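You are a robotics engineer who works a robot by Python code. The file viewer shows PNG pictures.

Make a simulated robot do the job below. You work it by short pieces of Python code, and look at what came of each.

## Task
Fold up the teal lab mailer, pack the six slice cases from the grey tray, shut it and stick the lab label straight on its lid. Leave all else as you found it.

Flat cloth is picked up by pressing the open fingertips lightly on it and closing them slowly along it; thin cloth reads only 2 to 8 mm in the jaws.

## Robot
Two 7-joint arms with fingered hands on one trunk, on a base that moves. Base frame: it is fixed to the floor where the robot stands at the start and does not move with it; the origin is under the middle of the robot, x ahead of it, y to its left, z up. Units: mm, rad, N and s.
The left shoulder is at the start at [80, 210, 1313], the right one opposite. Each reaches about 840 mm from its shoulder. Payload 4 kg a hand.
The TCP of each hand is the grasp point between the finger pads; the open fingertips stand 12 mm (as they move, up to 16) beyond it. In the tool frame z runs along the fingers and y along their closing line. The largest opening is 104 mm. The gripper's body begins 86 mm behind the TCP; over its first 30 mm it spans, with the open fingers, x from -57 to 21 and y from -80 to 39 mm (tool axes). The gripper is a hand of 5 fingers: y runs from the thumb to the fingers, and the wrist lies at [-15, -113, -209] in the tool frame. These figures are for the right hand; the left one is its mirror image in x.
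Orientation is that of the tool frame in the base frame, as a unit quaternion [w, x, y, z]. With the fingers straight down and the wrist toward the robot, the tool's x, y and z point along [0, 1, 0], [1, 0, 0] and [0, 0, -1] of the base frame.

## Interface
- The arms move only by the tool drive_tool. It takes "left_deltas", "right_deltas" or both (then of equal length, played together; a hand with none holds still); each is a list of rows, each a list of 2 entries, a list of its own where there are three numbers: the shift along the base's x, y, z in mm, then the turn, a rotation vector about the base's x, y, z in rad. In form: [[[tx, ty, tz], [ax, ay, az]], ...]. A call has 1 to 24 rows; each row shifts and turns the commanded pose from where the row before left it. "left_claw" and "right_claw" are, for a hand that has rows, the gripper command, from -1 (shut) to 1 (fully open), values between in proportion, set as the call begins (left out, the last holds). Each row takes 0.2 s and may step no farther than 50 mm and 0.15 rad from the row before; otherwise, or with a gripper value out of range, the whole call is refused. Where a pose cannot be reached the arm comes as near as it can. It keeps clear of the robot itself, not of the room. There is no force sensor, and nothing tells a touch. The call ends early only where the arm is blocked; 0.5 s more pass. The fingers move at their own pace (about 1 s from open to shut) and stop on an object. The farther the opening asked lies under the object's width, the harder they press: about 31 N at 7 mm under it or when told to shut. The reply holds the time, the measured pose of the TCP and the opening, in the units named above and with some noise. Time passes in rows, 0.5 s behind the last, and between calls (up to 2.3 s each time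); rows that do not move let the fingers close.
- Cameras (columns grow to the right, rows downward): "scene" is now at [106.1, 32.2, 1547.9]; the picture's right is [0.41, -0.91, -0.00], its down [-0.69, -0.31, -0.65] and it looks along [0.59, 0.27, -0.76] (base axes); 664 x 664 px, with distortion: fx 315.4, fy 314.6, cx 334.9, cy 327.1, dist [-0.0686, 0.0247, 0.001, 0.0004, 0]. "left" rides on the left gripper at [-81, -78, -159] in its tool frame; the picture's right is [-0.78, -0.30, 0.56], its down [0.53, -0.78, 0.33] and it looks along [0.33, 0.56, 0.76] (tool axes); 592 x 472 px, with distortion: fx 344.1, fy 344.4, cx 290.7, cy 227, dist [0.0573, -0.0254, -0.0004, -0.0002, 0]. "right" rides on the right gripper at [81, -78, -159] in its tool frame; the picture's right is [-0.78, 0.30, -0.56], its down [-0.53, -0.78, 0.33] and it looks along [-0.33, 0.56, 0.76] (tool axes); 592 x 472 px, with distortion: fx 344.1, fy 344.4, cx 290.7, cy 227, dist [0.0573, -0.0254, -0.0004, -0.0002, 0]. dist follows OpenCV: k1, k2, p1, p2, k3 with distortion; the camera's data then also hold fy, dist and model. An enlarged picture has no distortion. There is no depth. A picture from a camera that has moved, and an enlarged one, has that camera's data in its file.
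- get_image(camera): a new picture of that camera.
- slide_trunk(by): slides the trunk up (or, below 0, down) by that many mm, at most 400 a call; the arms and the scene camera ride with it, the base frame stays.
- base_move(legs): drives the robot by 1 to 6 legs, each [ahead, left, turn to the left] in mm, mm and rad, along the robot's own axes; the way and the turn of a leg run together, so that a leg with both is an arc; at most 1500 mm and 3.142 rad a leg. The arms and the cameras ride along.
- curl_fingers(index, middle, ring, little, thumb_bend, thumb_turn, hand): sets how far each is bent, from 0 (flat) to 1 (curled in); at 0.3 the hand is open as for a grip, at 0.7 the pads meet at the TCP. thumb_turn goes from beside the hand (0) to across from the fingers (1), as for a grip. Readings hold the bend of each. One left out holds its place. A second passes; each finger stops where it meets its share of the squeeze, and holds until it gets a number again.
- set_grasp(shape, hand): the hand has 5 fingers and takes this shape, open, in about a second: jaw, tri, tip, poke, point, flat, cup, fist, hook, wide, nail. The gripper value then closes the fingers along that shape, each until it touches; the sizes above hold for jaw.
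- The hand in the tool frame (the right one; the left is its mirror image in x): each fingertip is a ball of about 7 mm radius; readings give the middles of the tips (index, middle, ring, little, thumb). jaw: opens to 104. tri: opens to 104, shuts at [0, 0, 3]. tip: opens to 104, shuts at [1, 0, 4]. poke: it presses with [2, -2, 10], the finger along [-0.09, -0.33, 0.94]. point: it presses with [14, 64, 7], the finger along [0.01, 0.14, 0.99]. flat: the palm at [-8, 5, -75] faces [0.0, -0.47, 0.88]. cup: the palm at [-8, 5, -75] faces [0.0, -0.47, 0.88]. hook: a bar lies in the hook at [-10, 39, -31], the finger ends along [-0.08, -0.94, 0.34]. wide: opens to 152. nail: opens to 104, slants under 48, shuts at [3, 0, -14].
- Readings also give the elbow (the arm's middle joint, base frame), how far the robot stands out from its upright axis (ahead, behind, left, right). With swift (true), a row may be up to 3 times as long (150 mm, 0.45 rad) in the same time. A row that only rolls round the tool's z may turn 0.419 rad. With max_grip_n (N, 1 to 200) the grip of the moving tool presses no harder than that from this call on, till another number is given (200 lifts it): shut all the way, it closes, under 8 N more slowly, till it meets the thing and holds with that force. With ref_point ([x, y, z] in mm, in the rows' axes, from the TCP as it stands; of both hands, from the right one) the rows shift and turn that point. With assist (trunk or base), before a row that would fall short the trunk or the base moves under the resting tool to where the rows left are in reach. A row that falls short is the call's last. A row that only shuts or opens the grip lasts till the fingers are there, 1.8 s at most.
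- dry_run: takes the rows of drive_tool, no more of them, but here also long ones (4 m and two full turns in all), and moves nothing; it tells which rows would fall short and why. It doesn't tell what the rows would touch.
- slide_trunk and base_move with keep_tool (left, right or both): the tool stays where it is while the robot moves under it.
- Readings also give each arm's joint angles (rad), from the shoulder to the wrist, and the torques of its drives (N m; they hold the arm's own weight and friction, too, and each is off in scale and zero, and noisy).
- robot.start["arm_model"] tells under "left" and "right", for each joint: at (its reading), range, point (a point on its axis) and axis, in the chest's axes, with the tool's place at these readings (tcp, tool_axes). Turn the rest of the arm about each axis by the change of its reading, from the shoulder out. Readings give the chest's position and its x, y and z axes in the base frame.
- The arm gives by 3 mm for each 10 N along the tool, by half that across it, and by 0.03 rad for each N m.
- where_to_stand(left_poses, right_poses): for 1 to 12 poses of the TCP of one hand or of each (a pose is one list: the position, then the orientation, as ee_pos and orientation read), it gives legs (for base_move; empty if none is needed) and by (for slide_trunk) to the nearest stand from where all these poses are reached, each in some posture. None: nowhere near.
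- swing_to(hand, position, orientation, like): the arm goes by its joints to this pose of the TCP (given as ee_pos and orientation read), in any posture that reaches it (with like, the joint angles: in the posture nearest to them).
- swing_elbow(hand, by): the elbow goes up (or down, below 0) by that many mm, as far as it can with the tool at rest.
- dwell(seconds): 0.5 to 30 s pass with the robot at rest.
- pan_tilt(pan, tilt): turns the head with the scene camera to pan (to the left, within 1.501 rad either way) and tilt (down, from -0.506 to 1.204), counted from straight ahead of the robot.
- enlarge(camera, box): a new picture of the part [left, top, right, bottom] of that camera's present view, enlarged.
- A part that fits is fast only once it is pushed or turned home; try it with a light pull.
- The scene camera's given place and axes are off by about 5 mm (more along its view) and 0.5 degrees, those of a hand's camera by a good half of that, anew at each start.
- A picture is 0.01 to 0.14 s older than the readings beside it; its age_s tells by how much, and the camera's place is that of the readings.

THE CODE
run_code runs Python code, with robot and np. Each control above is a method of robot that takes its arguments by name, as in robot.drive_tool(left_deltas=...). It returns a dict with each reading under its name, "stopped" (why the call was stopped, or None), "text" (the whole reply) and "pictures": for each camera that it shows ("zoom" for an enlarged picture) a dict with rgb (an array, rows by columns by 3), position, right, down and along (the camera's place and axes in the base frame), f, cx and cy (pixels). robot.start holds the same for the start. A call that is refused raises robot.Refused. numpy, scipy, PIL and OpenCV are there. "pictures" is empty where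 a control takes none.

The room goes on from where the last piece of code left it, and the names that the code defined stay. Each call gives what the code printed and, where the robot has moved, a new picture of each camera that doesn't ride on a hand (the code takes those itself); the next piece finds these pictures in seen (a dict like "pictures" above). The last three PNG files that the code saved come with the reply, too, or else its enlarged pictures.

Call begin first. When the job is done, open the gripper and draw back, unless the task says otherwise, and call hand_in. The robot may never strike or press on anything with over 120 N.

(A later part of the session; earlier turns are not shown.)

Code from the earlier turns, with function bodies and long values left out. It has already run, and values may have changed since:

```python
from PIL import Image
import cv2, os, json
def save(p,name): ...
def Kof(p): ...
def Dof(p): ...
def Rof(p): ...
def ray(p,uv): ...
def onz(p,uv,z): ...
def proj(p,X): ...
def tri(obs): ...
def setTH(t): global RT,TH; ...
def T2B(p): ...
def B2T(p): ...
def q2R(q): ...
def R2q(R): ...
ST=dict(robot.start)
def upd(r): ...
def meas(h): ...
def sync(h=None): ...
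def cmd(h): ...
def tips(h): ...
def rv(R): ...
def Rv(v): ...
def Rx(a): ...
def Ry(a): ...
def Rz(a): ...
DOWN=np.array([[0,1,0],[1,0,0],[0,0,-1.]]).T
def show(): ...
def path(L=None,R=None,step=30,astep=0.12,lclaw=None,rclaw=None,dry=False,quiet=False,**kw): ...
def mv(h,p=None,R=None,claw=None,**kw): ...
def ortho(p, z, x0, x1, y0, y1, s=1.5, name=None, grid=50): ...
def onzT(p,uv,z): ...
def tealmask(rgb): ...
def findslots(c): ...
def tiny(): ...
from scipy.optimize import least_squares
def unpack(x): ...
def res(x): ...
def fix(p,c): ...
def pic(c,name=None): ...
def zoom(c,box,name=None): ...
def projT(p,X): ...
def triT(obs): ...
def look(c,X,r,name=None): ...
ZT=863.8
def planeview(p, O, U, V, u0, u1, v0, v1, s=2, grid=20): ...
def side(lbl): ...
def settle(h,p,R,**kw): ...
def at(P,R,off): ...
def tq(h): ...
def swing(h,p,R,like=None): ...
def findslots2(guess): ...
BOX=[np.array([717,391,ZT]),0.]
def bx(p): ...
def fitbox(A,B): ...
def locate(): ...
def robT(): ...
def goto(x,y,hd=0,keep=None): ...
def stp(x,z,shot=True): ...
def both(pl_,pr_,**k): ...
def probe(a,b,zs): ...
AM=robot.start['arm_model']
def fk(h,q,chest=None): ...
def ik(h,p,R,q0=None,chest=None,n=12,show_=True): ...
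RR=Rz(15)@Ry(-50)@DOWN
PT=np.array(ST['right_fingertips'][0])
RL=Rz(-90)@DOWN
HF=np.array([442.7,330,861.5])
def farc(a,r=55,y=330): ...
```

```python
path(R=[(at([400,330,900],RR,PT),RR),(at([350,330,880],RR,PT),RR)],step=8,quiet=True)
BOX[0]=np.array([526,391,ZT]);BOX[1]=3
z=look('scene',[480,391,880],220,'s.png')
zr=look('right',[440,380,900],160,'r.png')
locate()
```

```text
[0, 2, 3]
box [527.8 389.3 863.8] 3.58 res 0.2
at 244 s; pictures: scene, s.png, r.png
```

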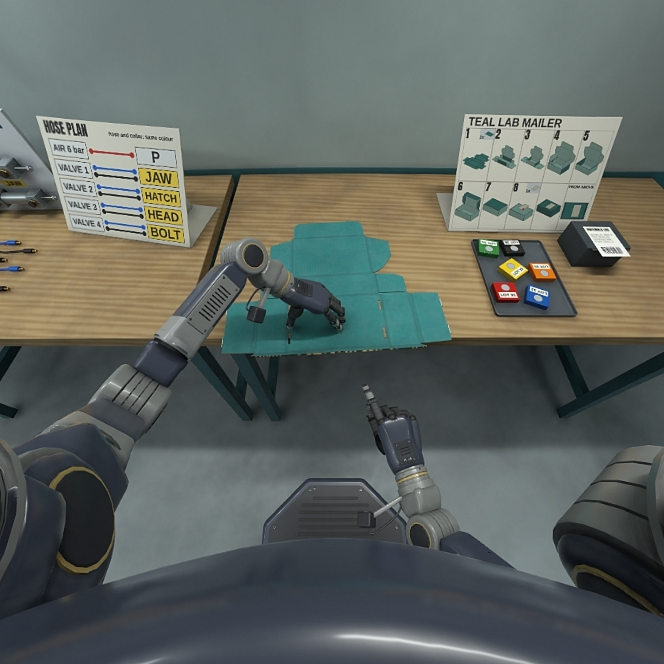

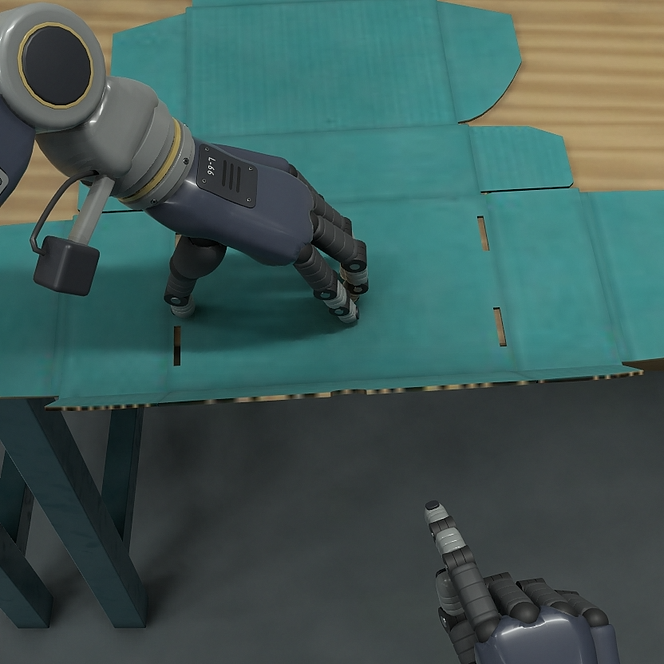

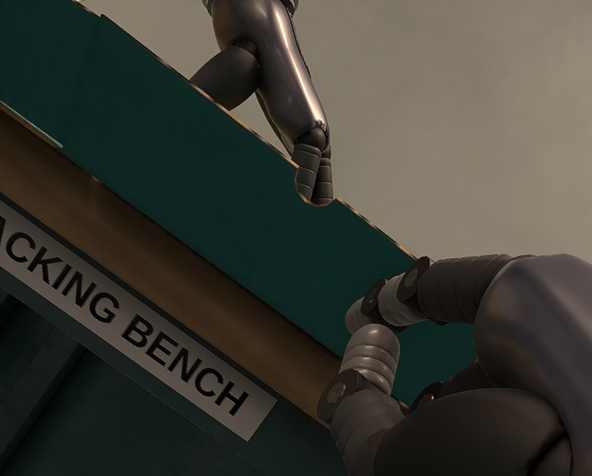

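```python
PAN={}
def addp(n,par,hp,ax,poly): PAN[n]=dict(par=par,hp=np.array([hp[0],hp[1],0.]),ax=np.array(ax,float),poly=np.array([[x,y,0] for x,y in poly],float))
addp('base',None,(0,0),(0,0,1),[(-76.7,-119),(76.7,-119),(76.7,119),(-76.7,119)])
addp('F','base',(-76.7,0),(0,1,0),[(-76.7,-116),(-147.7,-116),(-147.7,116),(-76.7,116)])
addp('B','base',(76.7,0),(0,-1,0),[(76.7,-116),(148,-116),(148,116),(76.7,116)])
addp('lid','B',(148,0),(0,-1,0),[(148,-108),(297,-108),(297,108),(148,108)])
addp('T','lid',(297,0),(0,-1,0),[(297,-102.5),(343,-102.5),(357,-96.5),(363,-82),(363,82),(357,96.5),(343,102.5),(297,102.5)])
for s,k in((1,'L'),(-1,'R')):
    ear=[(80,116),(80,184),(83,187.5),(130.5,187.5),(143,162),(146,116)]
    addp('F'+k,'F',(0,116*s),(s,0,0),[(-x,y*s) for x,y in ear])
    addp('B'+k,'B',(0,116*s),(s,0,0),[(x,y*s) for x,y in ear])
    addp('W'+k,'lid',(0,108*s),(s,0,0),[(x,y*s) for x,y in[(150,108),(152,118),(161,133),(183,152),(213,169.5),(270,169.5),(291,108)]])
    addp('S'+k,'base',(0,119*s),(s,0,0),[(x,y*s) for x,y in[(-78,119),(-78,190.5),(78,190.5),(78,119)]])
    addp('M'+k,'S'+k,(0,190.5*s),(s,0,0),[(x,y*s) for x,y in[(-74,190.5),(-74,197),(74,197),(74,190.5)]])
    addp('I'+k,'M'+k,(0,197*s),(s,0,0),[(x,y*s) for x,y in[(-74,197),(-71.5,265.5),(71.5,265.5),(74,197)]])
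ANG={k:0. for k in PAN}
def pT(n,A=None,B=None):
    A=ANG if A is None else A;B=BOX if B is None else B
    P=PAN[n]
    if P['par'] is None: return Rz(B[1]),B[0]-np.array([0,0,1.2])
    R,t=pT(P['par'],A,B);Ri=Rv(P['ax']*np.radians(A[n]))
    return R@Ri,t+R@(P['hp']-Ri@P['hp'])
def pp(n,xyz,A=None,B=None,**ov):
    if ov: A=dict(ANG if A is None else A,**ov)
    R,t=pT(n,A,B);return np.array(xyz,float)@R.T+t
def overlay(p,name=None,only=None,gam=0.8):
    im=(255*(np.asarray(p['rgb'])/255.)**gam).astype(np.uint8).copy()
    for n in PAN:
        if only and n not in only: continue
        X=pp(n,PAN[n]['poly'])
        if ((T2B(X)-p['position'])@p['along']).min()<30: continue
        uv=projT(p,X)
        if np.abs(uv).max()<5000: cv2.polylines(im,[np.round(uv*16).astype(np.int32)],True,(255,60,60),1,cv2.LINE_AA,4)
    if name: Image.fromarray(im).save(name)
    return im
def fit(obs,free,pose=False):
    """obs: (pic,panel,vertex index or flat xy,uv)"""
    def un(x):
        A=dict(ANG);A.update({k:x[i] for i,k in enumerate(free)})
        B=[np.array([x[-3],x[-2],ZT]),x[-1]] if pose else BOX
        return A,B
    def f(x):
        A,B=un(x);r=[]
        for p,n,v,uv in obs:
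            X=pp(n,PAN[n]['poly'][v] if isinstance(v,int) else [v[0],v[1],0],A,B)
            r+=list((projT(p,X)[0]-uv)*np.linalg.norm(T2B(X)-p['position'])/p['f'])
        return r
    s=least_squares(f,[ANG[k] for k in free]+([BOX[0][0],BOX[0][1],BOX[1]] if pose else []))
    A,B=un(s.x);ANG.update(A);BOX[0],BOX[1]=B[0],B[1]
    print({k:round(ANG[k],1) for k in free},BOX[0].round(1),round(BOX[1],1),'res',np.round(s.fun,1))
ANG['F']=55
fit([(z,'F',(-147.7,-11),(366,392)),(z,'F',(-147.7,11),(331,394)),(zr,'F',(-147.7,-11),(336,199)),(zr,'F',(-147.7,11),(293,160))],['F'])
overlay(z,'s.png');overlay(zr,'r.png');
```

```text
{'F': np.float64(56.3)} [527.8 389.3 863.8] 3.6 res [ 0.2 -0.  -0.5  0.1 -0.6 -1.5  1.6  3. ]
at 244 s; pictures: s.png, r.png
```

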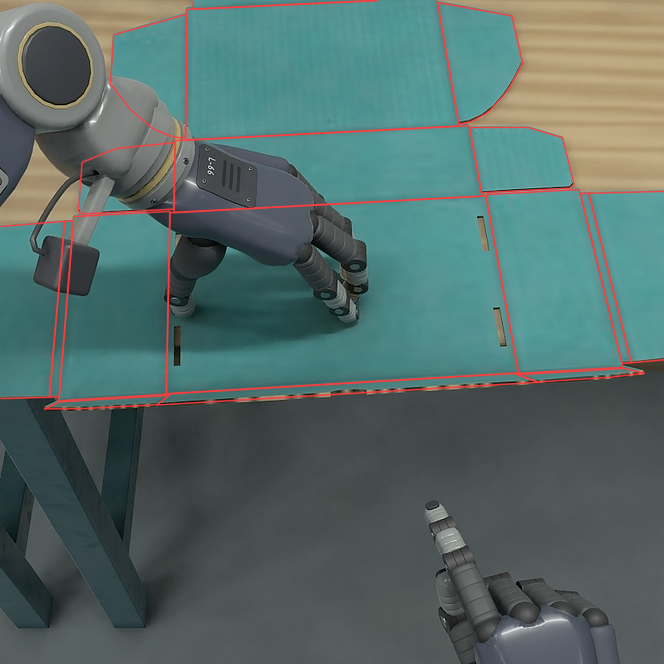

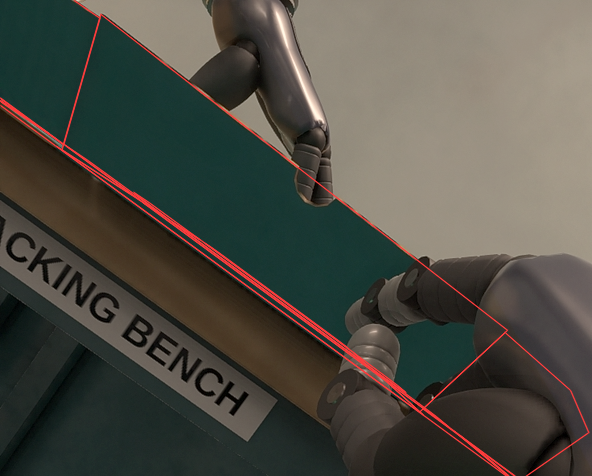

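```python
path(L=[([508,440,900],RL),([520,480,1000],Rz(-60)@DOWN)],R=[(at([340,280,930],RR,PT),RR),([420,120,1020],Rz(20)@Ry(-20)@DOWN)],quiet=True)
path(L=[([440,520,1020],Rz(-40)@DOWN)],R=[([500,180,1030],Rz(60)@Ry(-20)@DOWN)],quiet=True)
goto(130,370)
locate()
RL=Rz(-28)@DOWN
ik('left',np.array([508,470,870]),RL,n=3)
RR=Rz(80)@Ry(-22)@DOWN
for B,l in[(0,0),(60,12),(115,12)]:
    X=pp('WR',[235,-145,-8],B=None,A=dict(ANG,B=B,lid=l));print(X.round());ik('right',at(X,RR,PT),RR,n=3)
tiny()
```

```text
robot (array([133.041, 367.827]), 0.0040000000000000036) [544.0, 270.0, 419.0, 549.0]
[0, 1, 2, 3]
box [527.5 389.6 863.8] 3.64 res 0.2
left cost 0.12 err 0.0 [-0.76 -0.21  0.48  2.06  0.21 -1.23 -0.17] elbow [149. 628. 972.]
left cost 0.48 err 0.0 [ 1.15  0.94 -2.12  2.06  0.32 -0.98  0.8 ] elbow [ 299.  814. 1094.]
left cost 819.92 err 40.4 [-1.87 -0.    1.75  1.97 -2.86  1.43  2.78] elbow [193. 582. 962.]
[771. 260. 855.]
right cost 14523.06 err 170.4 [-1.87 -0.74  1.57  1.3   1.87 -0.92 -1.67] elbow [ 252.  -39. 1039.]
right cost 244.86 err 22.1 [ 0.27  1.1  -1.02  0.03 -1.08  1.35  1.14] elbow [ 462.   73. 1116.]
[ 683.  254. 1005.]
right cost 4138.41 err 91.0 [-1.87 -1.08  1.57  1.51  2.11 -1.03 -1.4 ] elbow [ 271. -101. 1121.]
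right cost 0.15 err 0.0 [ 0.86  1.19 -1.45  1.07 -0.94  1.21  1.7 ] elbow [ 379.  -65. 1149.]
right cost 0.35 err 0.0 [ 0.66  0.87 -0.7   1.07 -1.6   1.57  1.81] elbow [ 379.   15. 1056.]
[ 537.  245. 1002.]
right cost 1.46 err 0.0 [-1.78 -0.83  1.75  1.68  1.8  -1.39 -1.22] elbow [ 238.  -60. 1057.]
right cost 0.38 err 0.0 [ 1.33  1.36 -1.87  1.68 -0.73  0.94  1.63] elbow [ 265. -132. 1205.]
right cost 0.49 err 0.1 [ 1.3   0.67 -1.2   1.68 -1.49  1.56  1.95] elbow [ 243.  -21. 1023.]
at 253 s; pictures: scene, t.png
```

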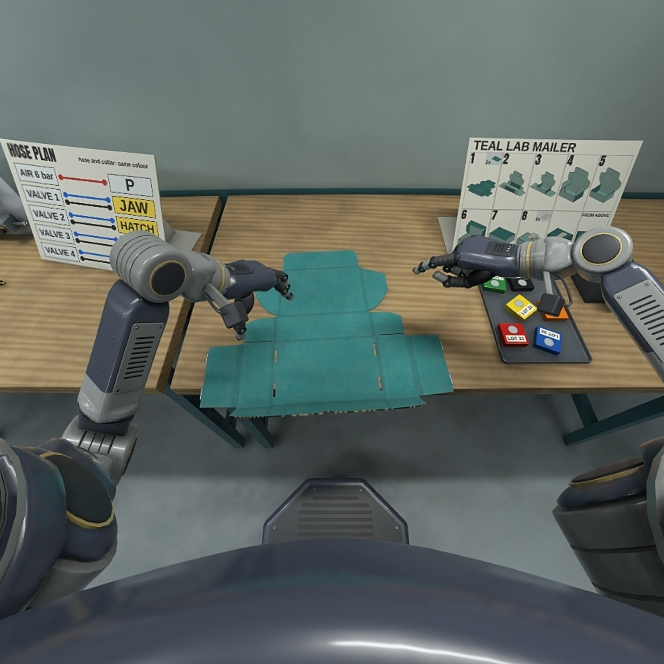

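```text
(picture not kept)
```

```python
upd(robot.slide_trunk(by=-40));sync()
RR=Rz(60)@Ry(-22)@DOWN
q=ik('right',at([770,220,930],RR,PT),RR,q0=[.6,.9,-1,1,-1,1.2,1.5],n=1)
q2=ik('right',at([770,220,930],RR,PT),RR,q0=[.6,.9,-1,1,1.2,-1.2,-1.0],n=1)
print(ST['right_joint angles'])
swing('right',at([750,170,960],RR,PT),RR,like=q2);show()
thL=np.array(ST['left_fingertips'][4]);print(thL)
Pth=bx([-66,92,0]);print(Pth)
mv('left',at([Pth[0]+25,Pth[1],960],RL,thL),RL,quiet=True)
settle('left',at([Pth[0],Pth[1],890],RL,thL),RL)
RLt=Ry(-10)@RL
mv('left',at([Pth[0],Pth[1],872],RLt,thL),RLt,step=6,quiet=True)
RLt=Ry(-18)@RL
mv('left',at([Pth[0]-1,Pth[1],862],RLt,thL),RLt,step=2,astep=0.04)
print(tips('left').round(1))
zr=pic('right','r.png')
```

```text
right cost 0.11 err 0.0 [ 0.82  1.09 -1.32  0.94 -1.12  1.    1.82] elbow [ 377.  -46. 1078.]
right cost 0.10 err 0.0 [ 0.7   0.89 -0.82  0.94  1.57 -1.22 -1.26] elbow [ 375.    4. 1024.]
[-1.855, -1.15, 1.695, 1.637, 1.897, -1.009, -0.93]
left pos [565.5 498.6 979. ] err [-0.8  0.4 -1.6] rot err [-0.002  0.001  0.   ] w 97.0 q [ 0.82  0.66 -1.    2.06  0.8  -1.65 -0.05]
right pos [732.8 113.7 938.1] err [0. 0. 0.] rot err [0. 0. 0.] w 0.4 q [ 0.8   0.9  -0.74  1.02  1.53 -1.36 -1.24]
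[ -0.2 -58.8   0.7]
[455.799 477.186 863.8  ]
left pos [504.  451.7 882.3] err [-0.1  1.9  3.6] rot err [0.004 0.007 0.003] w 98.3 q [ 1.55  0.64 -2.39  2.24 -0.19 -1.01  0.61]
right pos [733.  113.8 938. ] err [ 0.1  0.1 -0.1] rot err [0. 0. 0.] w 0.4 q [ 0.8   0.91 -0.74  1.01  1.54 -1.36 -1.24]
[[552.5 418.1 894. ]
 [560.1 434.2 895.3]
 [565.8 448.6 901. ]
 [564.7 463.6 921.1]
 [454.5 479.  866. ]]
at 269 s; pictures: scene, r.png
```

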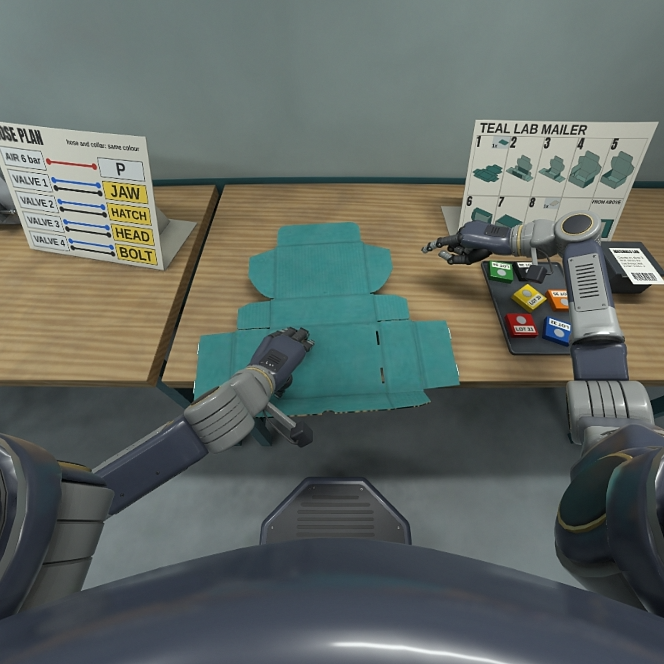

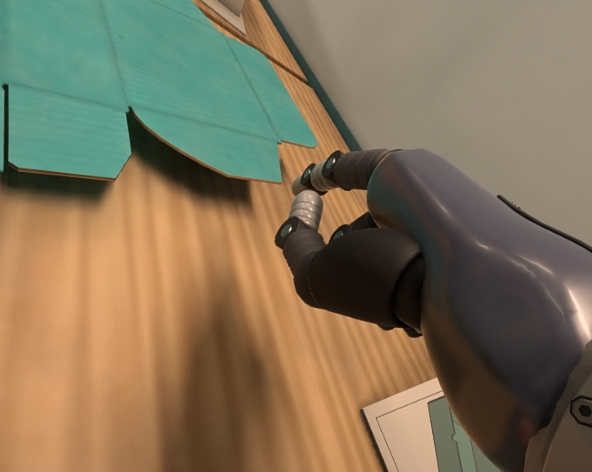

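```python
zs=look('scene',[770,250,900],110,'s.png')
zr=zoom('right',[150,80,330,220],'r.png')
for v in (4,5): print(projT(zs,pp('WR',PAN['WR']['poly'][v])))
```

```text
[[370.751 460.785]]
[[344.769 337.059]]
at 269 s; pictures: s.png, r.png
```

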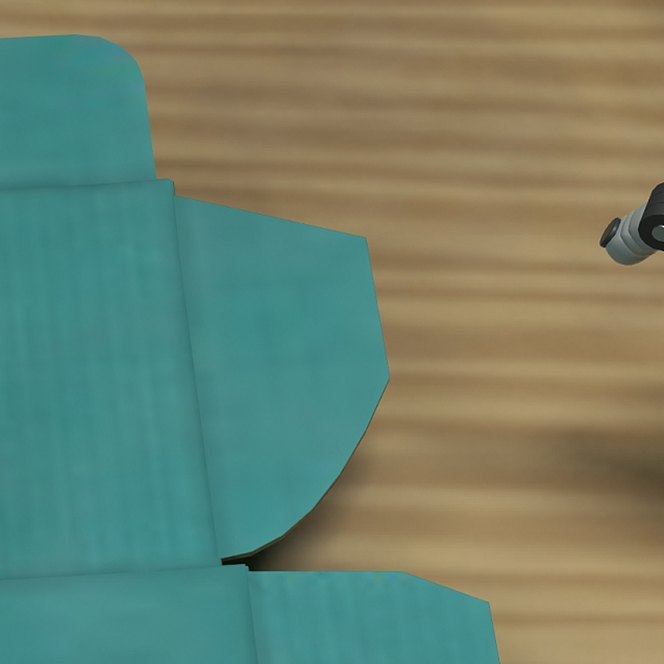

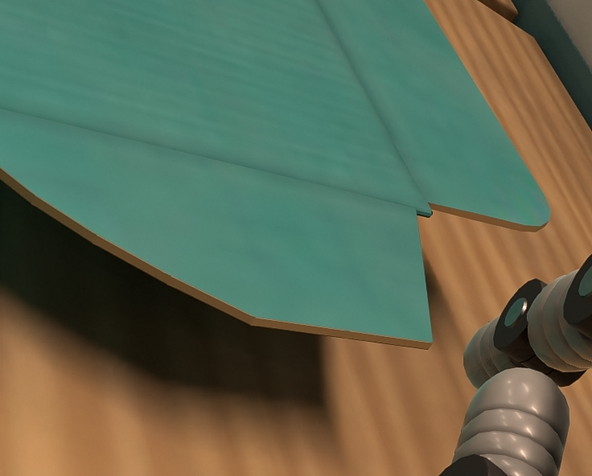

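```python
a,e=triT([(zs,(389,379)),(zr,(254,318))]);b,e2=triT([(zs,(366,238)),(zr,(431,343))]);print(a,e,b,e2)
PT=np.array(ST['right_fingertips'][0]);print(PT)
```

```text
[748.4 234.4 904.4] [0.2 0.2] [803.1 237.9 912.4] [0.6 0.6]
[13.7 62.9  0.7]
at 269 s; pictures: none, as the robot has not moved
```

```python
path(R=[(at([740,200,900],RR,PT),RR),(at([745,215,877],RR,PT),RR),(at([772,264,877],RR,PT),RR)],step=10,quiet=True)
path(L=[(at([Pth[0],Pth[1],868],RL,thL),Ry(-4)@RL),(at([Pth[0],Pth[1],868],Ry(3)@RL,thL),Ry(3)@RL)],step=3,astep=0.04,quiet=True)
print(tips('left').round(1),tips('right')[0],tq('left'))
z=look('scene',[640,370,880],260);overlay(z,'s.png');pic('right','r.png');
```

```text
[[557.4 417.9 869.6]
 [566.1 433.7 869.7]
 [572.2 448.5 871.5]
 [577.8 463.7 890.8]
 [455.1 479.1 874.2]] [771.863 263.774 875.562] [-1.16  2.71 -0.18  0.56  0.82 -1.01  0.15]
at 276 s; pictures: scene, s.png, r.png
```

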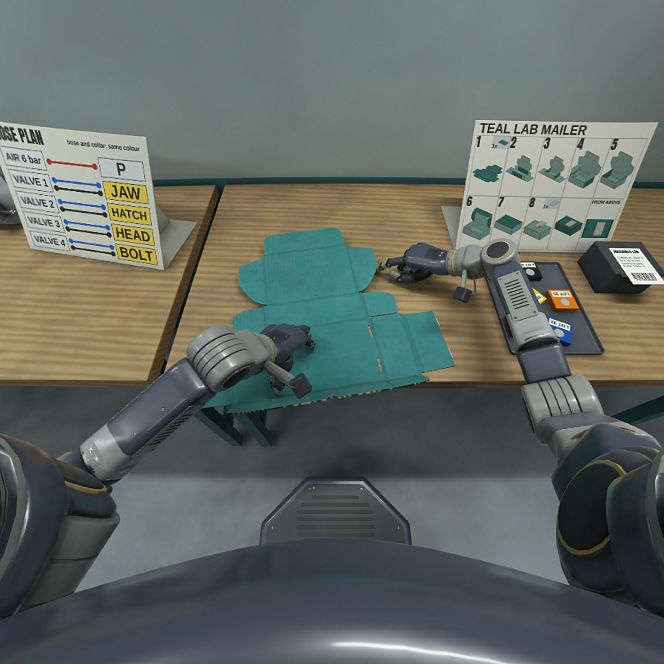

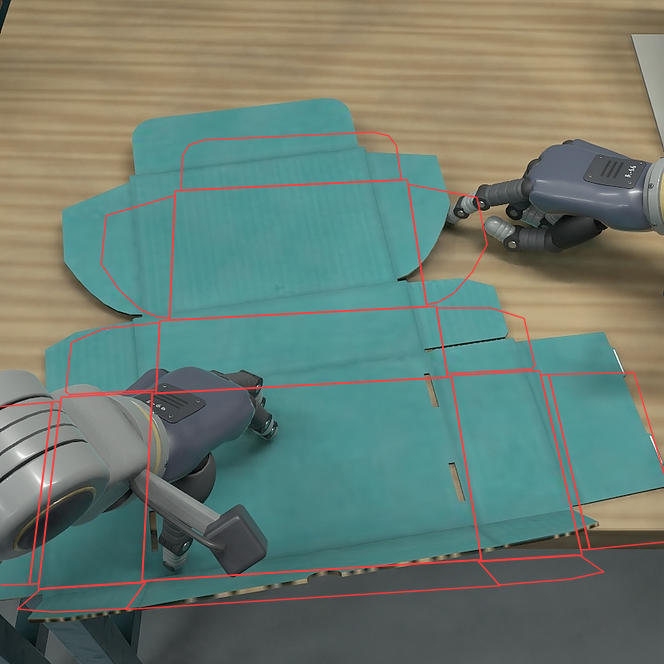

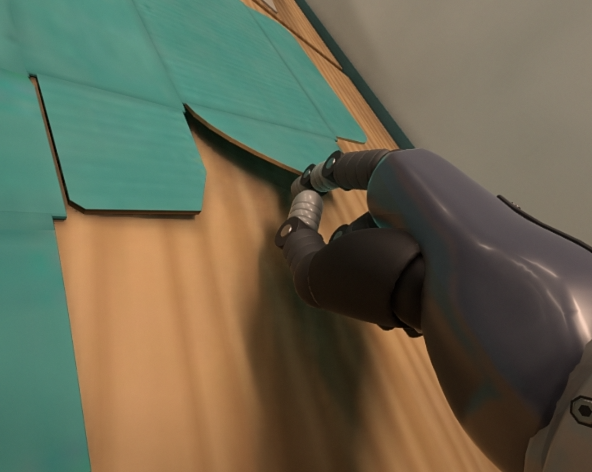

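```python
mv('left',at([Pth[0],Pth[1],864],Ry(3)@RL,thL),Ry(3)@RL,step=3,quiet=True)
BOX[0]=np.array([540,398,ZT]);BOX[1]=10;locate()
zs=look('scene',[775,262,880],70,'s.png')
zr=zoom('right',[250,130,370,230],'r.png')
print(pp('WR',PAN['WR']['poly'][4:6],B=None,A=dict(ANG,B=7)),tips('right')[0])
```

```text
[2, 3]
box [538.8 395.7 863.8] 9.94 res 0.1
[[776.901 265.318 879.211]
 [832.627 275.082 886.157]] [772.522 263.862 876.016]
at 276 s; pictures: scene, s.png, r.png
```

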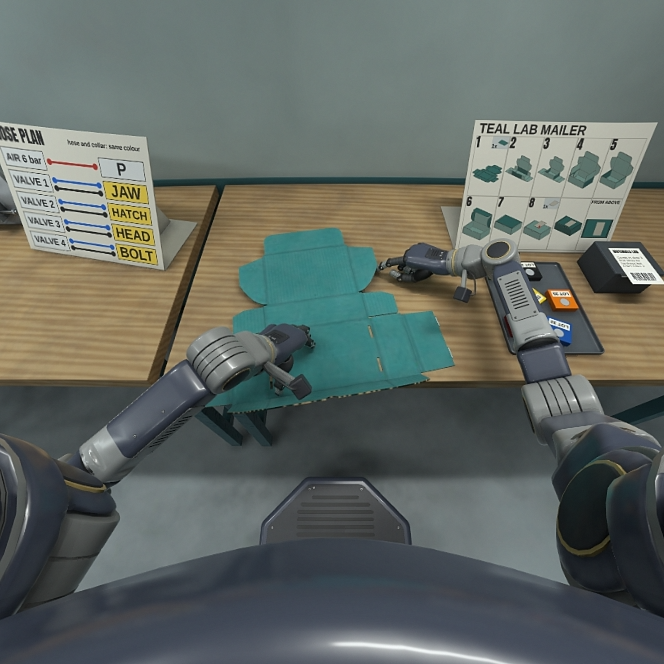

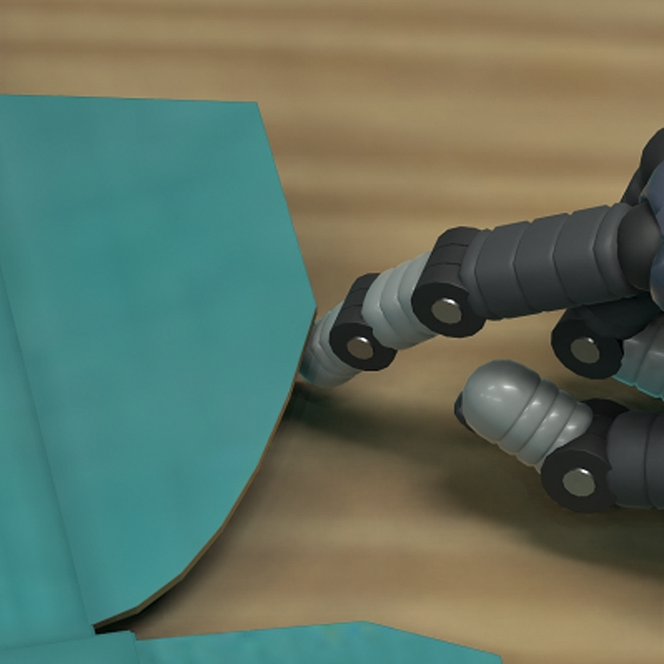

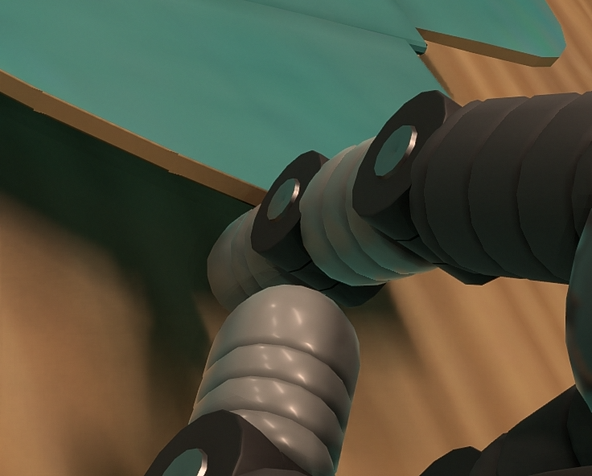

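```python
def warc(b,x=232,y=-143,z=-12,l=None):
    l=min(b/2,12) if l is None else l
    return pp('WR',[x,y,z],A=dict(ANG,B=b,lid=l,WR=min(b/3,8)))
R1=Rz(66)@Ry(-28)@DOWN;R2=Rz(75)@Ry(-38)@DOWN
print(warc(10),warc(20),warc(30))
path(R=[(at([778,276,877],RR,PT),RR),(at([783,288,884],R1,PT),R1),(at(warc(18),R2,PT),R2)],step=6,astep=0.06,quiet=True)
print(tips('right')[0]);show()
look('scene',[700,330,920],200,'s.png');pic('right','r.png');
```

```text
[790.803 294.009 887.116] [780.791 291.729 922.183] [766.233 289.003 949.246]
[785.722 295.557 914.982]
left pos [511.9 451.1 874.6] err [ 4.1  1.3 12.6] rot err [-0.011 -0.046  0.013] w 98.9 q [ 1.21  0.6  -1.87  2.14  0.34 -1.29  0.44]
right pos [785.6 242.8 875.3] err [ 1.8  2.4 -1.9] rot err [-0.002 -0.001  0.001] w 0.2 q [ 0.26  1.12 -0.53  0.04  1.86 -1.44 -1.97]
at 279 s; pictures: scene, s.png, r.png
```

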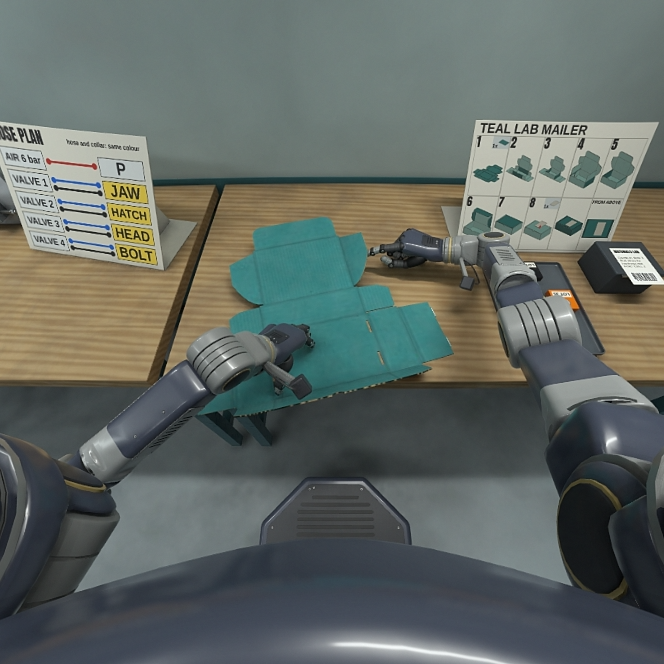

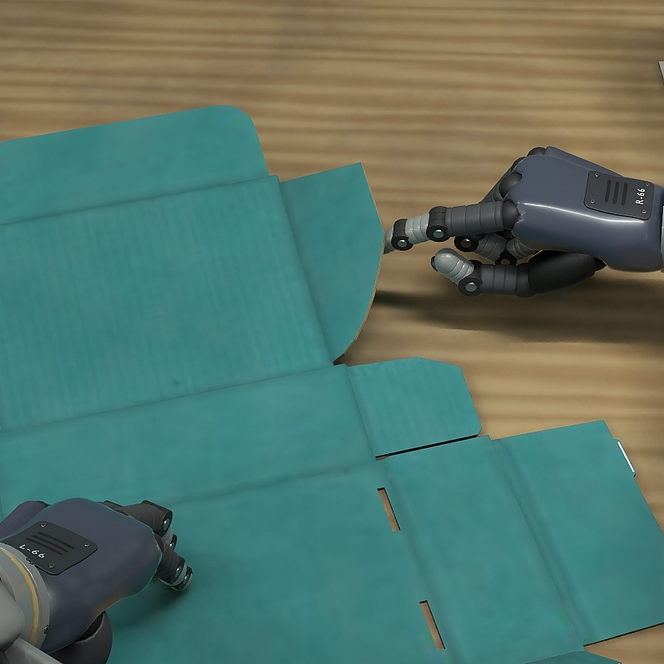

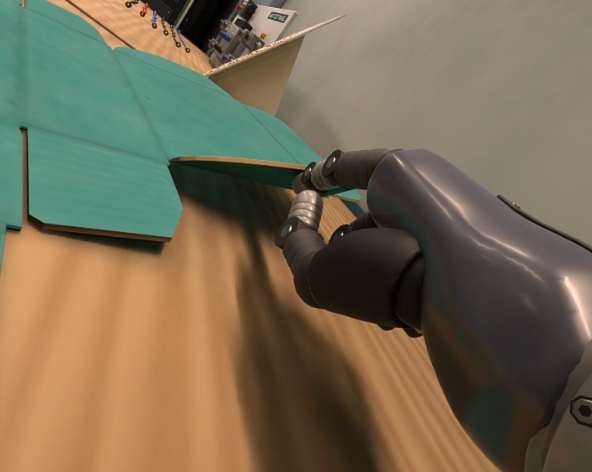

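```python
T_=tips('left');print(T_.round(1))
mid=np.array(ST['left_fingertips'][1]);Pm=np.array([T_[1][0],T_[1][1],863.])
Ra=Rz(-28)@Ry(6)@DOWN;Rb=Rz(-78)@Ry(6)@DOWN;Rc=Rz(-78)@Ry(0.5)@DOWN
path(L=[(at(Pm+[0,0,3],Ra,mid),Ra),(at(Pm+[0,0,3],Rb,mid),Rb),(at(Pm+[0,0,-1],Rc,mid),Rc)],step=8,astep=0.08)
print(tips('left').round(1),tq('left'))
BOX[0]=np.array([543,393,ZT]);BOX[1]=15;locate()
zs=look('scene',[700,330,920],200,'s.png');zr=pic('right','r.png');
```

```text
[[562.  418.  871.2]
 [569.8 433.  871.7]
 [576.5 448.7 873.3]
 [581.5 464.  892.6]
 [459.2 478.8 872.7]]
left pos [547.1 489.4 873.4] err [-0.   0.2  8.2] rot err [-0.022 -0.013  0.006] w 98.6 q [ 1.08  0.83 -1.52  1.76  1.3  -1.25 -0.79]
right pos [785.6 243.1 875.8] err [ 1.8  2.6 -1.4] rot err [-0.002 -0.001  0.001] w 96.1 q [ 0.26  1.12 -0.53  0.04  1.86 -1.44 -1.96]
[[553.6 429.7 870.9]
 [571.1 430.6 870.8]
 [586.5 438.1 873.6]
 [601.  444.3 893.2]
 [534.6 547.8 871.2]] [-0.86  6.15  0.99  1.6  -0.28 -0.88  0.06]
[0, 1, 2, 3]
box [542.5 396.8 863.8] 15.84 res 0.2
at 282 s; pictures: scene, s.png, r.png
```

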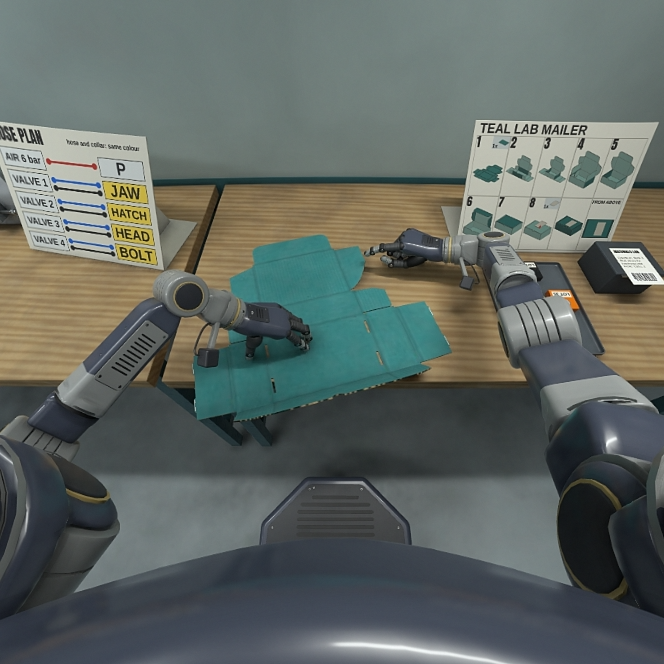

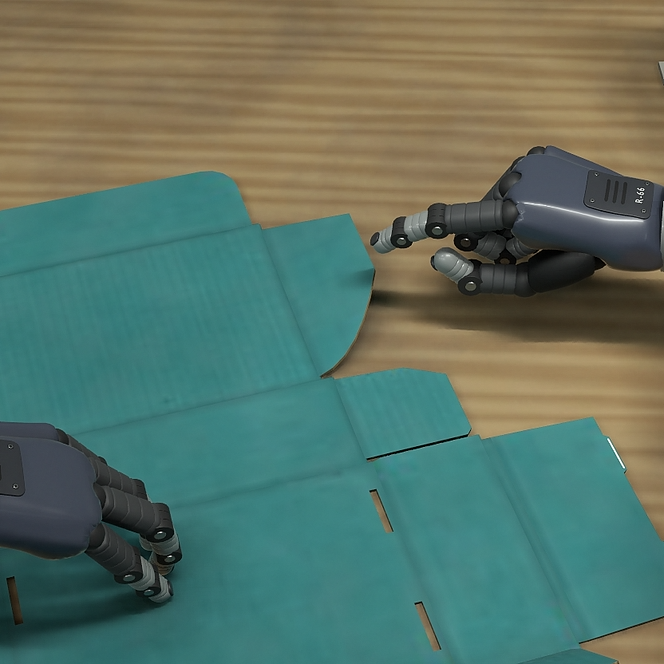

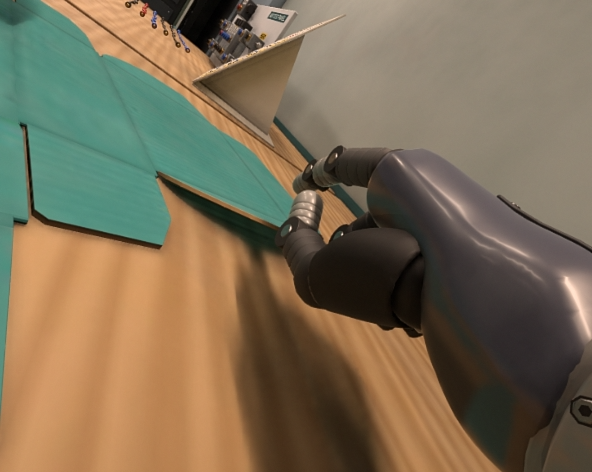

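```python
ANG['WR']=20
fit([(zs,'WR',4,(375,270)),(zs,'WR',5,(349,214)),(zr,'WR',4,(251,219))],['WR'])
Rp=Rz(16)@Ry(8)@DOWN
mv('right',[720,180,960],Rz(60)@Ry(-20)@DOWN,quiet=True)
mv('right',[650,190,930],Rp,quiet=True)
upd(robot.set_grasp(shape='nail',hand='right'));mv('right',claw=-0.1,quiet=True);sync('right')
iR=np.array(ST['right_fingertips'][0])
path(L=[(at(Pm+[0,0,2],Rb,mid),Rb)],quiet=True,astep=.05)
p0=bx([90,-232,0]);piv=np.array([565,431,ZT])
settle('right',at([p0[0],p0[1],885],Rp,iR),Rp)
mv('right',at([p0[0],p0[1],865],Rp,iR),Rp,step=6,quiet=True)
p0=bx([79,-232,0]);W=[]
for a in(0,-4,-8,-12,-16):
    p=piv+Rz(a)@(p0-piv);R_=Rz(a)@Rp;W.append((at([p[0],p[1],865],R_,iR),R_))
path(R=W,step=8);
mv('right',cmd('right')[0]+[15,0,60],None,quiet=True)
BOX[0]=np.array([535,404,ZT]);BOX[1]=0;locate();tiny()
```

```text
{'WR': np.float64(19.1)} [542.5 396.8 863.8] 15.8 res [ 0.8  0.7  0.6  0.1 18.4  7.6]
left pos [546.  490.8 880.4] err [-1.2  2.1  6.5] rot err [-0.016 -0.006 -0.003] w 103.3 q [ 0.98  0.92 -1.51  1.77  1.27 -1.3  -0.68]
right pos [581.9 171.4 857.8] err [1.2 0.3 2.9] rot err [ 0.002 -0.004  0.004] w 47.0 q [ 1.06  0.4  -1.26  1.9   0.25 -1.5   0.33]
[0, 1, 2, 3]
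box [524.8 403.8 863.8] 2.89 res 0.9
at 299 s; pictures: scene, t.png
```

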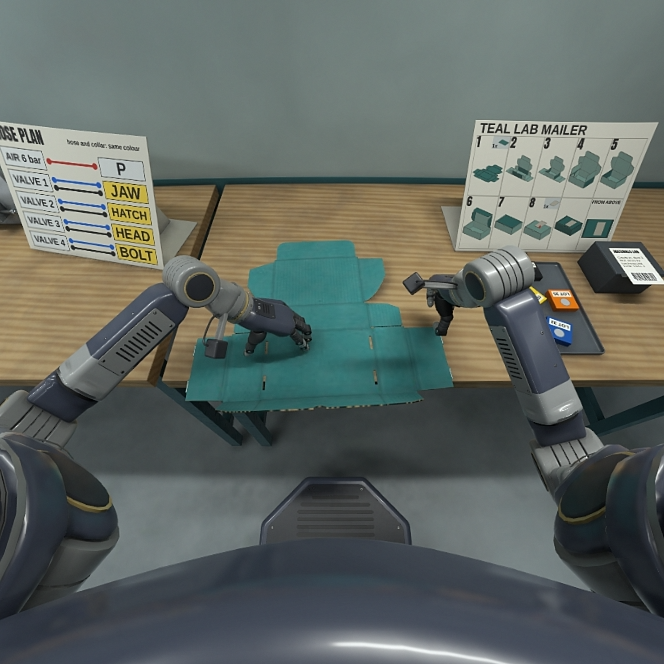

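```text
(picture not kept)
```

```python
path(L=[(at(Pm+[0,0,20],Rb,mid),Rb)],quiet=True)
RL=Rz(-87)@Ry(0.5)@DOWN
p=bx([25,70,0]);mv('left',[p[0],p[1],893],RL,quiet=True);sync('left');mv('left',[p[0],p[1],864],RL,step=8,quiet=True)
print(tips('left').round(1),tq('left'))
RR=Rz(78)@Ry(-26)@DOWN
mv('right',[690,130,960],Rz(60)@Ry(-15)@DOWN,quiet=True)
upd(robot.set_grasp(shape='flat',hand='right'))
upd(robot.curl_fingers(hand='right',index=0,middle=0,ring=0,little=0))
print(ST['right_fingertips'],ST['right_bend'])
PT=np.array(ST['right_fingertips'][0])
p=bx([228,-195,0]);print(p)
settle('right',at([p[0],p[1],895],RR,PT),RR)
print(tips('right').round(1));show()
pic('right','r.png');
```

```text
[[542.5 413.7 870.3]
 [559.3 416.1 871. ]
 [576.3 416.8 872.9]
 [591.7 420.7 892.4]
 [542.9 534.7 870.2]] [-1.22  4.73 -0.86 -0.07 -1.26 -0.54  0.  ]
[[12.3, 95.8, -24.1], [-11.4, 106.0, -20.7], [-32.4, 98.5, -23.5], [-55.2, 74.8, -36.0], [39.7, 56.8, -46.1]] [0.0, 0.0, 0.0, 0.0, 0.7, 0.0]
[762.307 220.527 863.8  ]
[[757.1 219.6 903.4]
 [782.6 224.5 904.6]
 [800.8 211.  903.8]
 [816.5 182.2 906.1]
 [720.1 182.6 906.9]]
left pos [546.7 473.7 872.8] err [ 0.5 -1.3  8.8] rot err [-0.034 -0.004  0.002] w 96.0 q [ 0.97  0.87 -1.49  1.68  1.4  -1.28 -0.93]
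right pos [751.4 142.1 841.2] err [0. 0. 0.] rot err [0. 0. 0.] w 37.7 q [ 0.41  1.14 -0.67  0.06  1.73 -1.5  -1.97]
at 309 s; pictures: scene, r.png
```

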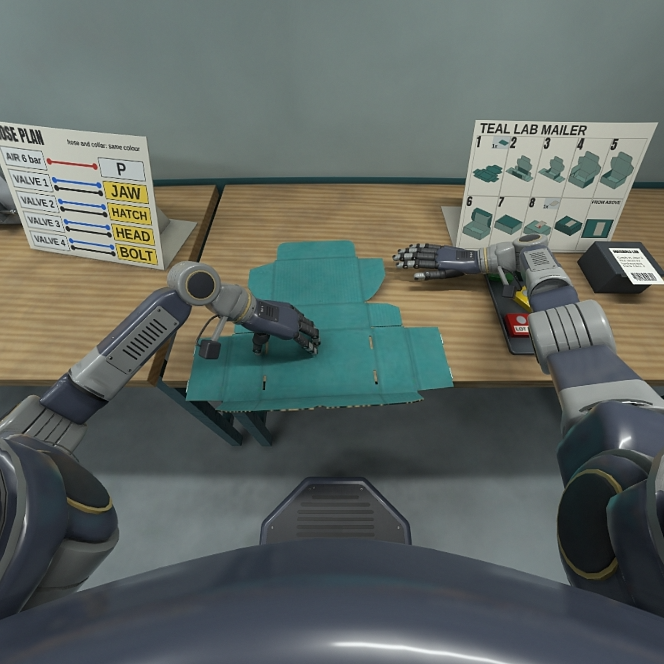

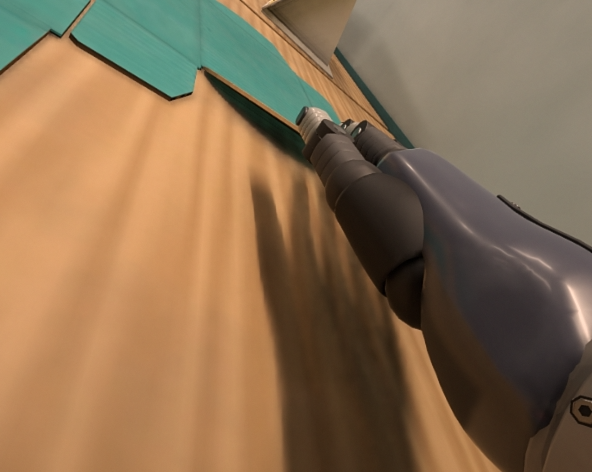

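```python
mv('right',meas('right')[0]+[-25,0,10],None,quiet=True);show()
goto(195,350,keep='both');show();sync('right')
locate()
p=bx([226,-192,0])
settle('right',at([p[0],p[1],885],RR,PT),RR)
for z in (874,870,868):
    mv('right',at([p[0],p[1],z],RR,PT),RR,quiet=True,step=4);print(tips('right')[:,2].round(1),tq('right'))
show()
zr=zoom('right',[180,40,380,200],'r.png')
```

```text
left pos [546.8 473.1 872.7] err [ 0.6 -1.8  8.7] rot err [-0.034 -0.006  0.002] w 94.1 q [ 0.97  0.87 -1.49  1.68  1.4  -1.28 -0.93]
right pos [726.9 141.8 851.7] err [ 0.6 -0.3  0.5] rot err [0.001 0.002 0.   ] w 37.7 q [ 0.58  0.98 -0.76  0.48  1.72 -1.48 -1.77]
robot (array([197.91 , 348.435]), -0.01100000000000001) [608.0, 270.0, 502.0, 450.0]
left pos [547.1 471.7 872.8] err [ 0.9 -3.3  8.8] rot err [-0.035 -0.01  -0.003] w 94.0 q [ 1.26  0.81 -1.66  1.91  1.34 -1.31 -0.92]
right pos [727.7 142.8 852.1] err [1.4 0.6 0.9] rot err [ 0.001 -0.003  0.001] w 37.7 q [ 0.79  0.75 -0.81  0.94  1.6  -1.49 -1.59]
[0, 2, 3]
box [525.2 403.3 863.8] 2.74 res 0.3
[874.8 876.3 875.3 877.1 877.5] [-0.27 13.38  2.17  5.04  1.32 -0.28  0.1 ]
[870.  871.5 870.5 872.3 872.7] [-0.53 14.22  2.06  5.07  1.37 -0.27  0.  ]
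[869.  870.6 869.6 871.4 871.5] [-0.55 14.13  2.11  4.87  1.38 -0.25  0.03]
left pos [548.1 471.6 873.1] err [ 1.9 -3.4  9.1] rot err [-0.03  -0.009 -0.003] w 93.9 q [ 1.26  0.81 -1.66  1.91  1.34 -1.31 -0.92]
right pos [757.1 146.9 805.3] err [0.6 1.  1. ] rot err [ 0.001 -0.004  0.002] w 37.7 q [ 0.6   0.84 -0.75  0.56  1.67 -1.45 -1.83]
at 322 s; pictures: scene, r.png
```

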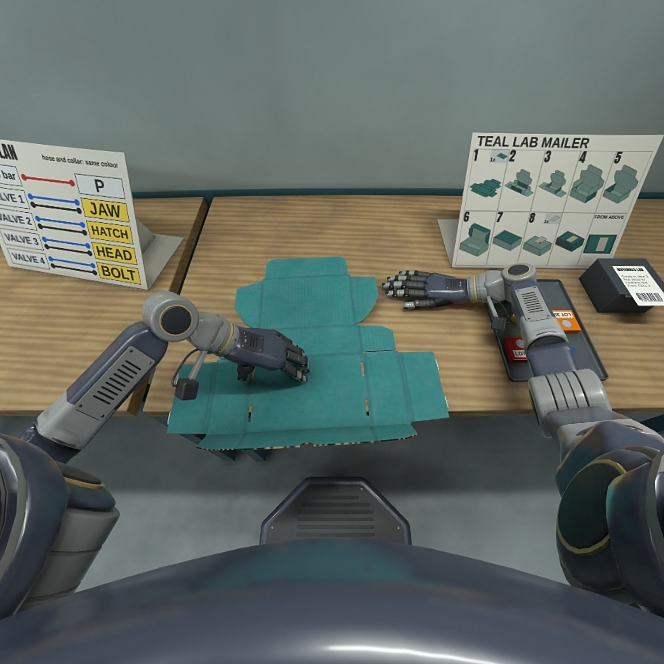

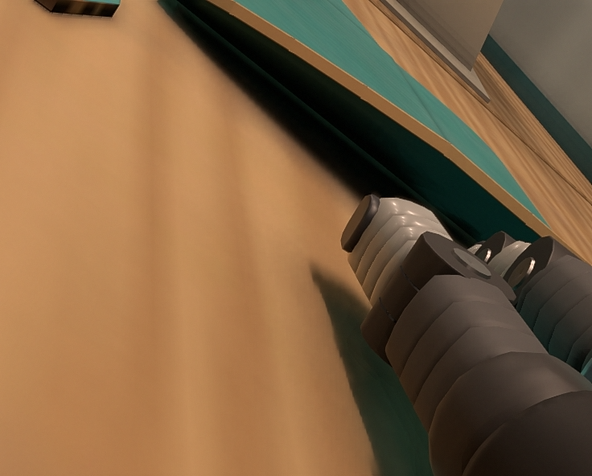

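```python
p=bx([226,-160,0]);p2=bx([226,-142,0])
path(R=[(at([p[0],p[1],868],RR,PT),RR),(at([p2[0],p2[1],872],RR,PT),RR)],step=6,quiet=True)
look('scene',[740,300,890],150,'s1.png')
R2=Rz(85)@Ry(-32)@DOWN
def warc(b,x=226,y=-136,z=-10,l=None):
    l=min(b/2,12) if l is None else l
    return pp('WR',[x,y,z],A=dict(ANG,B=b,lid=l,WR=25))
print(warc(8),warc(20))
path(R=[(at(warc(8),RR,PT),RR),(at(warc(20),R2,PT),R2)],step=8,quiet=True);print(tips('right').round());show()
look('scene',[700,330,920],200,'s.png');pic('right','r.png');
```

```text
[754.553 276.542 891.45 ] [741.407 275.913 928.385]
[[742. 277. 925.]
 [766. 288. 931.]
 [786. 276. 931.]
 [806. 249. 930.]
 [711. 236. 928.]]
left pos [547.9 471.8 874.3] err [ 1.7 -3.2 10.3] rot err [-0.041 -0.011  0.002] w 92.2 q [ 1.26  0.81 -1.66  1.91  1.35 -1.31 -0.92]
right pos [748.3 208.6 858.9] err [0.6 1.9 1.7] rot err [-0.001 -0.002 -0.   ] w 37.5 q [ 0.55  0.83 -0.74  0.71  1.74 -1.52 -1.72]
at 330 s; pictures: scene, s1.png, s.png, r.png
```

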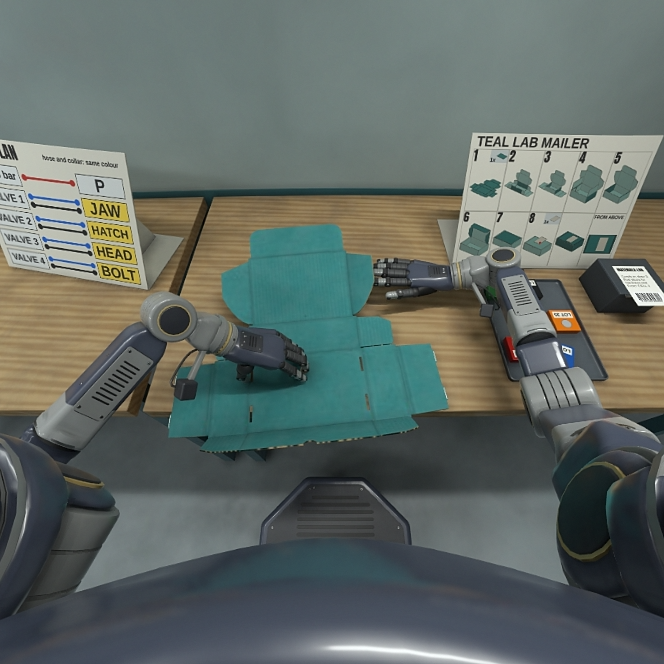

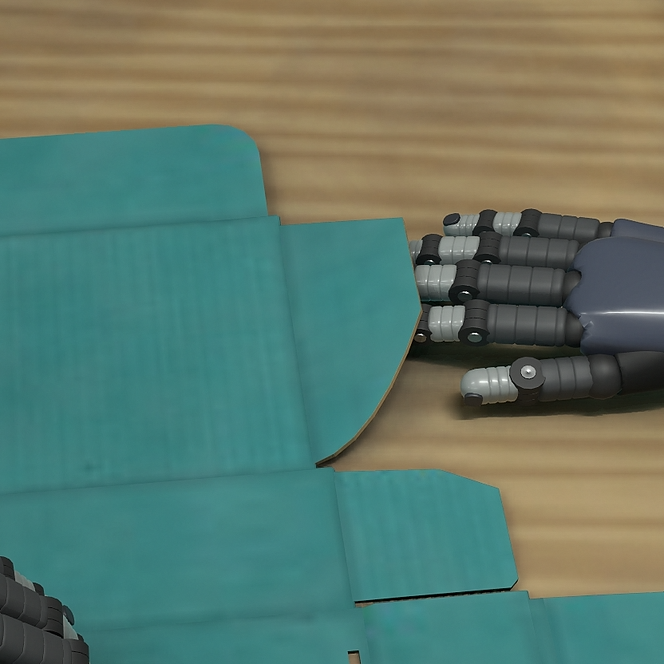

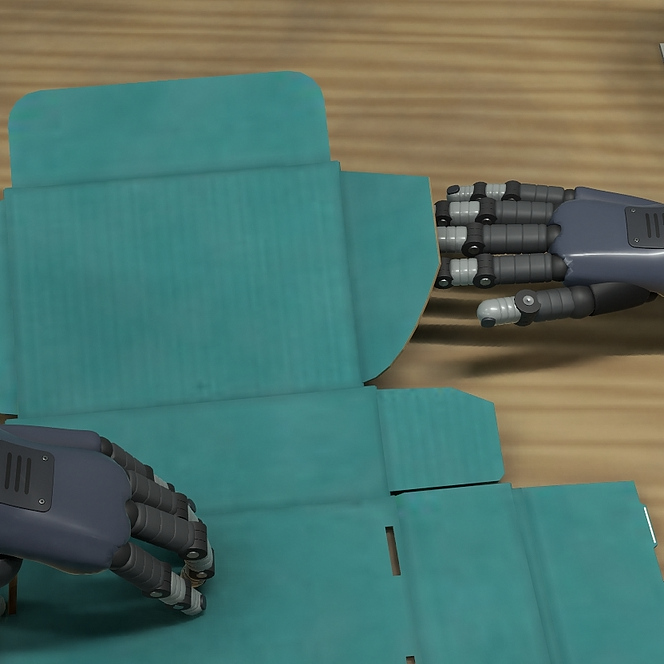

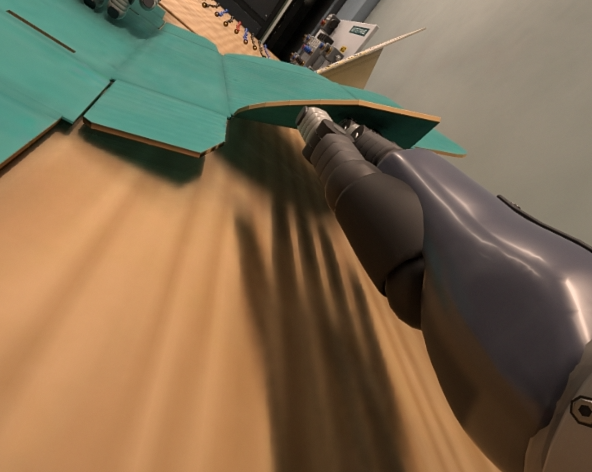

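```python
RL=Rz(-87)@Ry(2.5)@DOWN
mv('left',cmd('left')[0]+[0,0,-4],RL,step=3,quiet=True)
R2=Rz(88)@Ry(-37)@DOWN
path(R=[(at(warc(32),R2,PT),R2)],step=8,quiet=True)
upd(robot.curl_fingers(hand='right',thumb_turn=0.6,thumb_bend=0.9))
BOX[0]=np.array([527,403,ZT]);BOX[1]=4.5;locate()
def larc(b,x=215,y=-85,l=10):
    return pp('lid',[x,y,-8.5],A=dict(ANG,B=b,lid=l))
print(tips('right').round(),larc(35))
path(R=[(at(larc(35),R2,PT),R2),(at(larc(48),R2,PT),R2)],step=8,quiet=True);show();print(tips('left').round(1),tq('left'))
ANG.update(B=48,lid=10,WR=25)
overlay(look('scene',[620,380,920],240),'s.png');pic('right','r.png');
```

```text
[0, 2, 3]
box [530.2 404.  863.8] 4.9 res 0.6
[[725. 276. 961.]
 [752. 286. 951.]
 [769. 277. 959.]
 [790. 252. 956.]
 [681. 218. 934.]] [725.266 335.409 944.862]
left pos [548.  470.3 873.5] err [ 1.8 -4.6 13.5] rot err [-0.058 -0.016  0.001] w 98.3 q [ 1.25  0.81 -1.66  1.92  1.32 -1.31 -0.91]
right pos [715.4 272.  892.3] err [1.3 0.8 1.3] rot err [0.001 0.003 0.005] w 62.9 q [ 0.55  0.71 -0.75  0.96  1.76 -1.49 -1.59]
[[544.9 410.3 870.9]
 [562.3 412.3 870.7]
 [578.6 413.4 873.8]
 [593.9 417.1 893.5]
 [544.9 529.2 870.5]] [-0.79  5.15  1.13  2.13 -0.48 -0.17  0.13]
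at 340 s; pictures: scene, s.png, r.png
```

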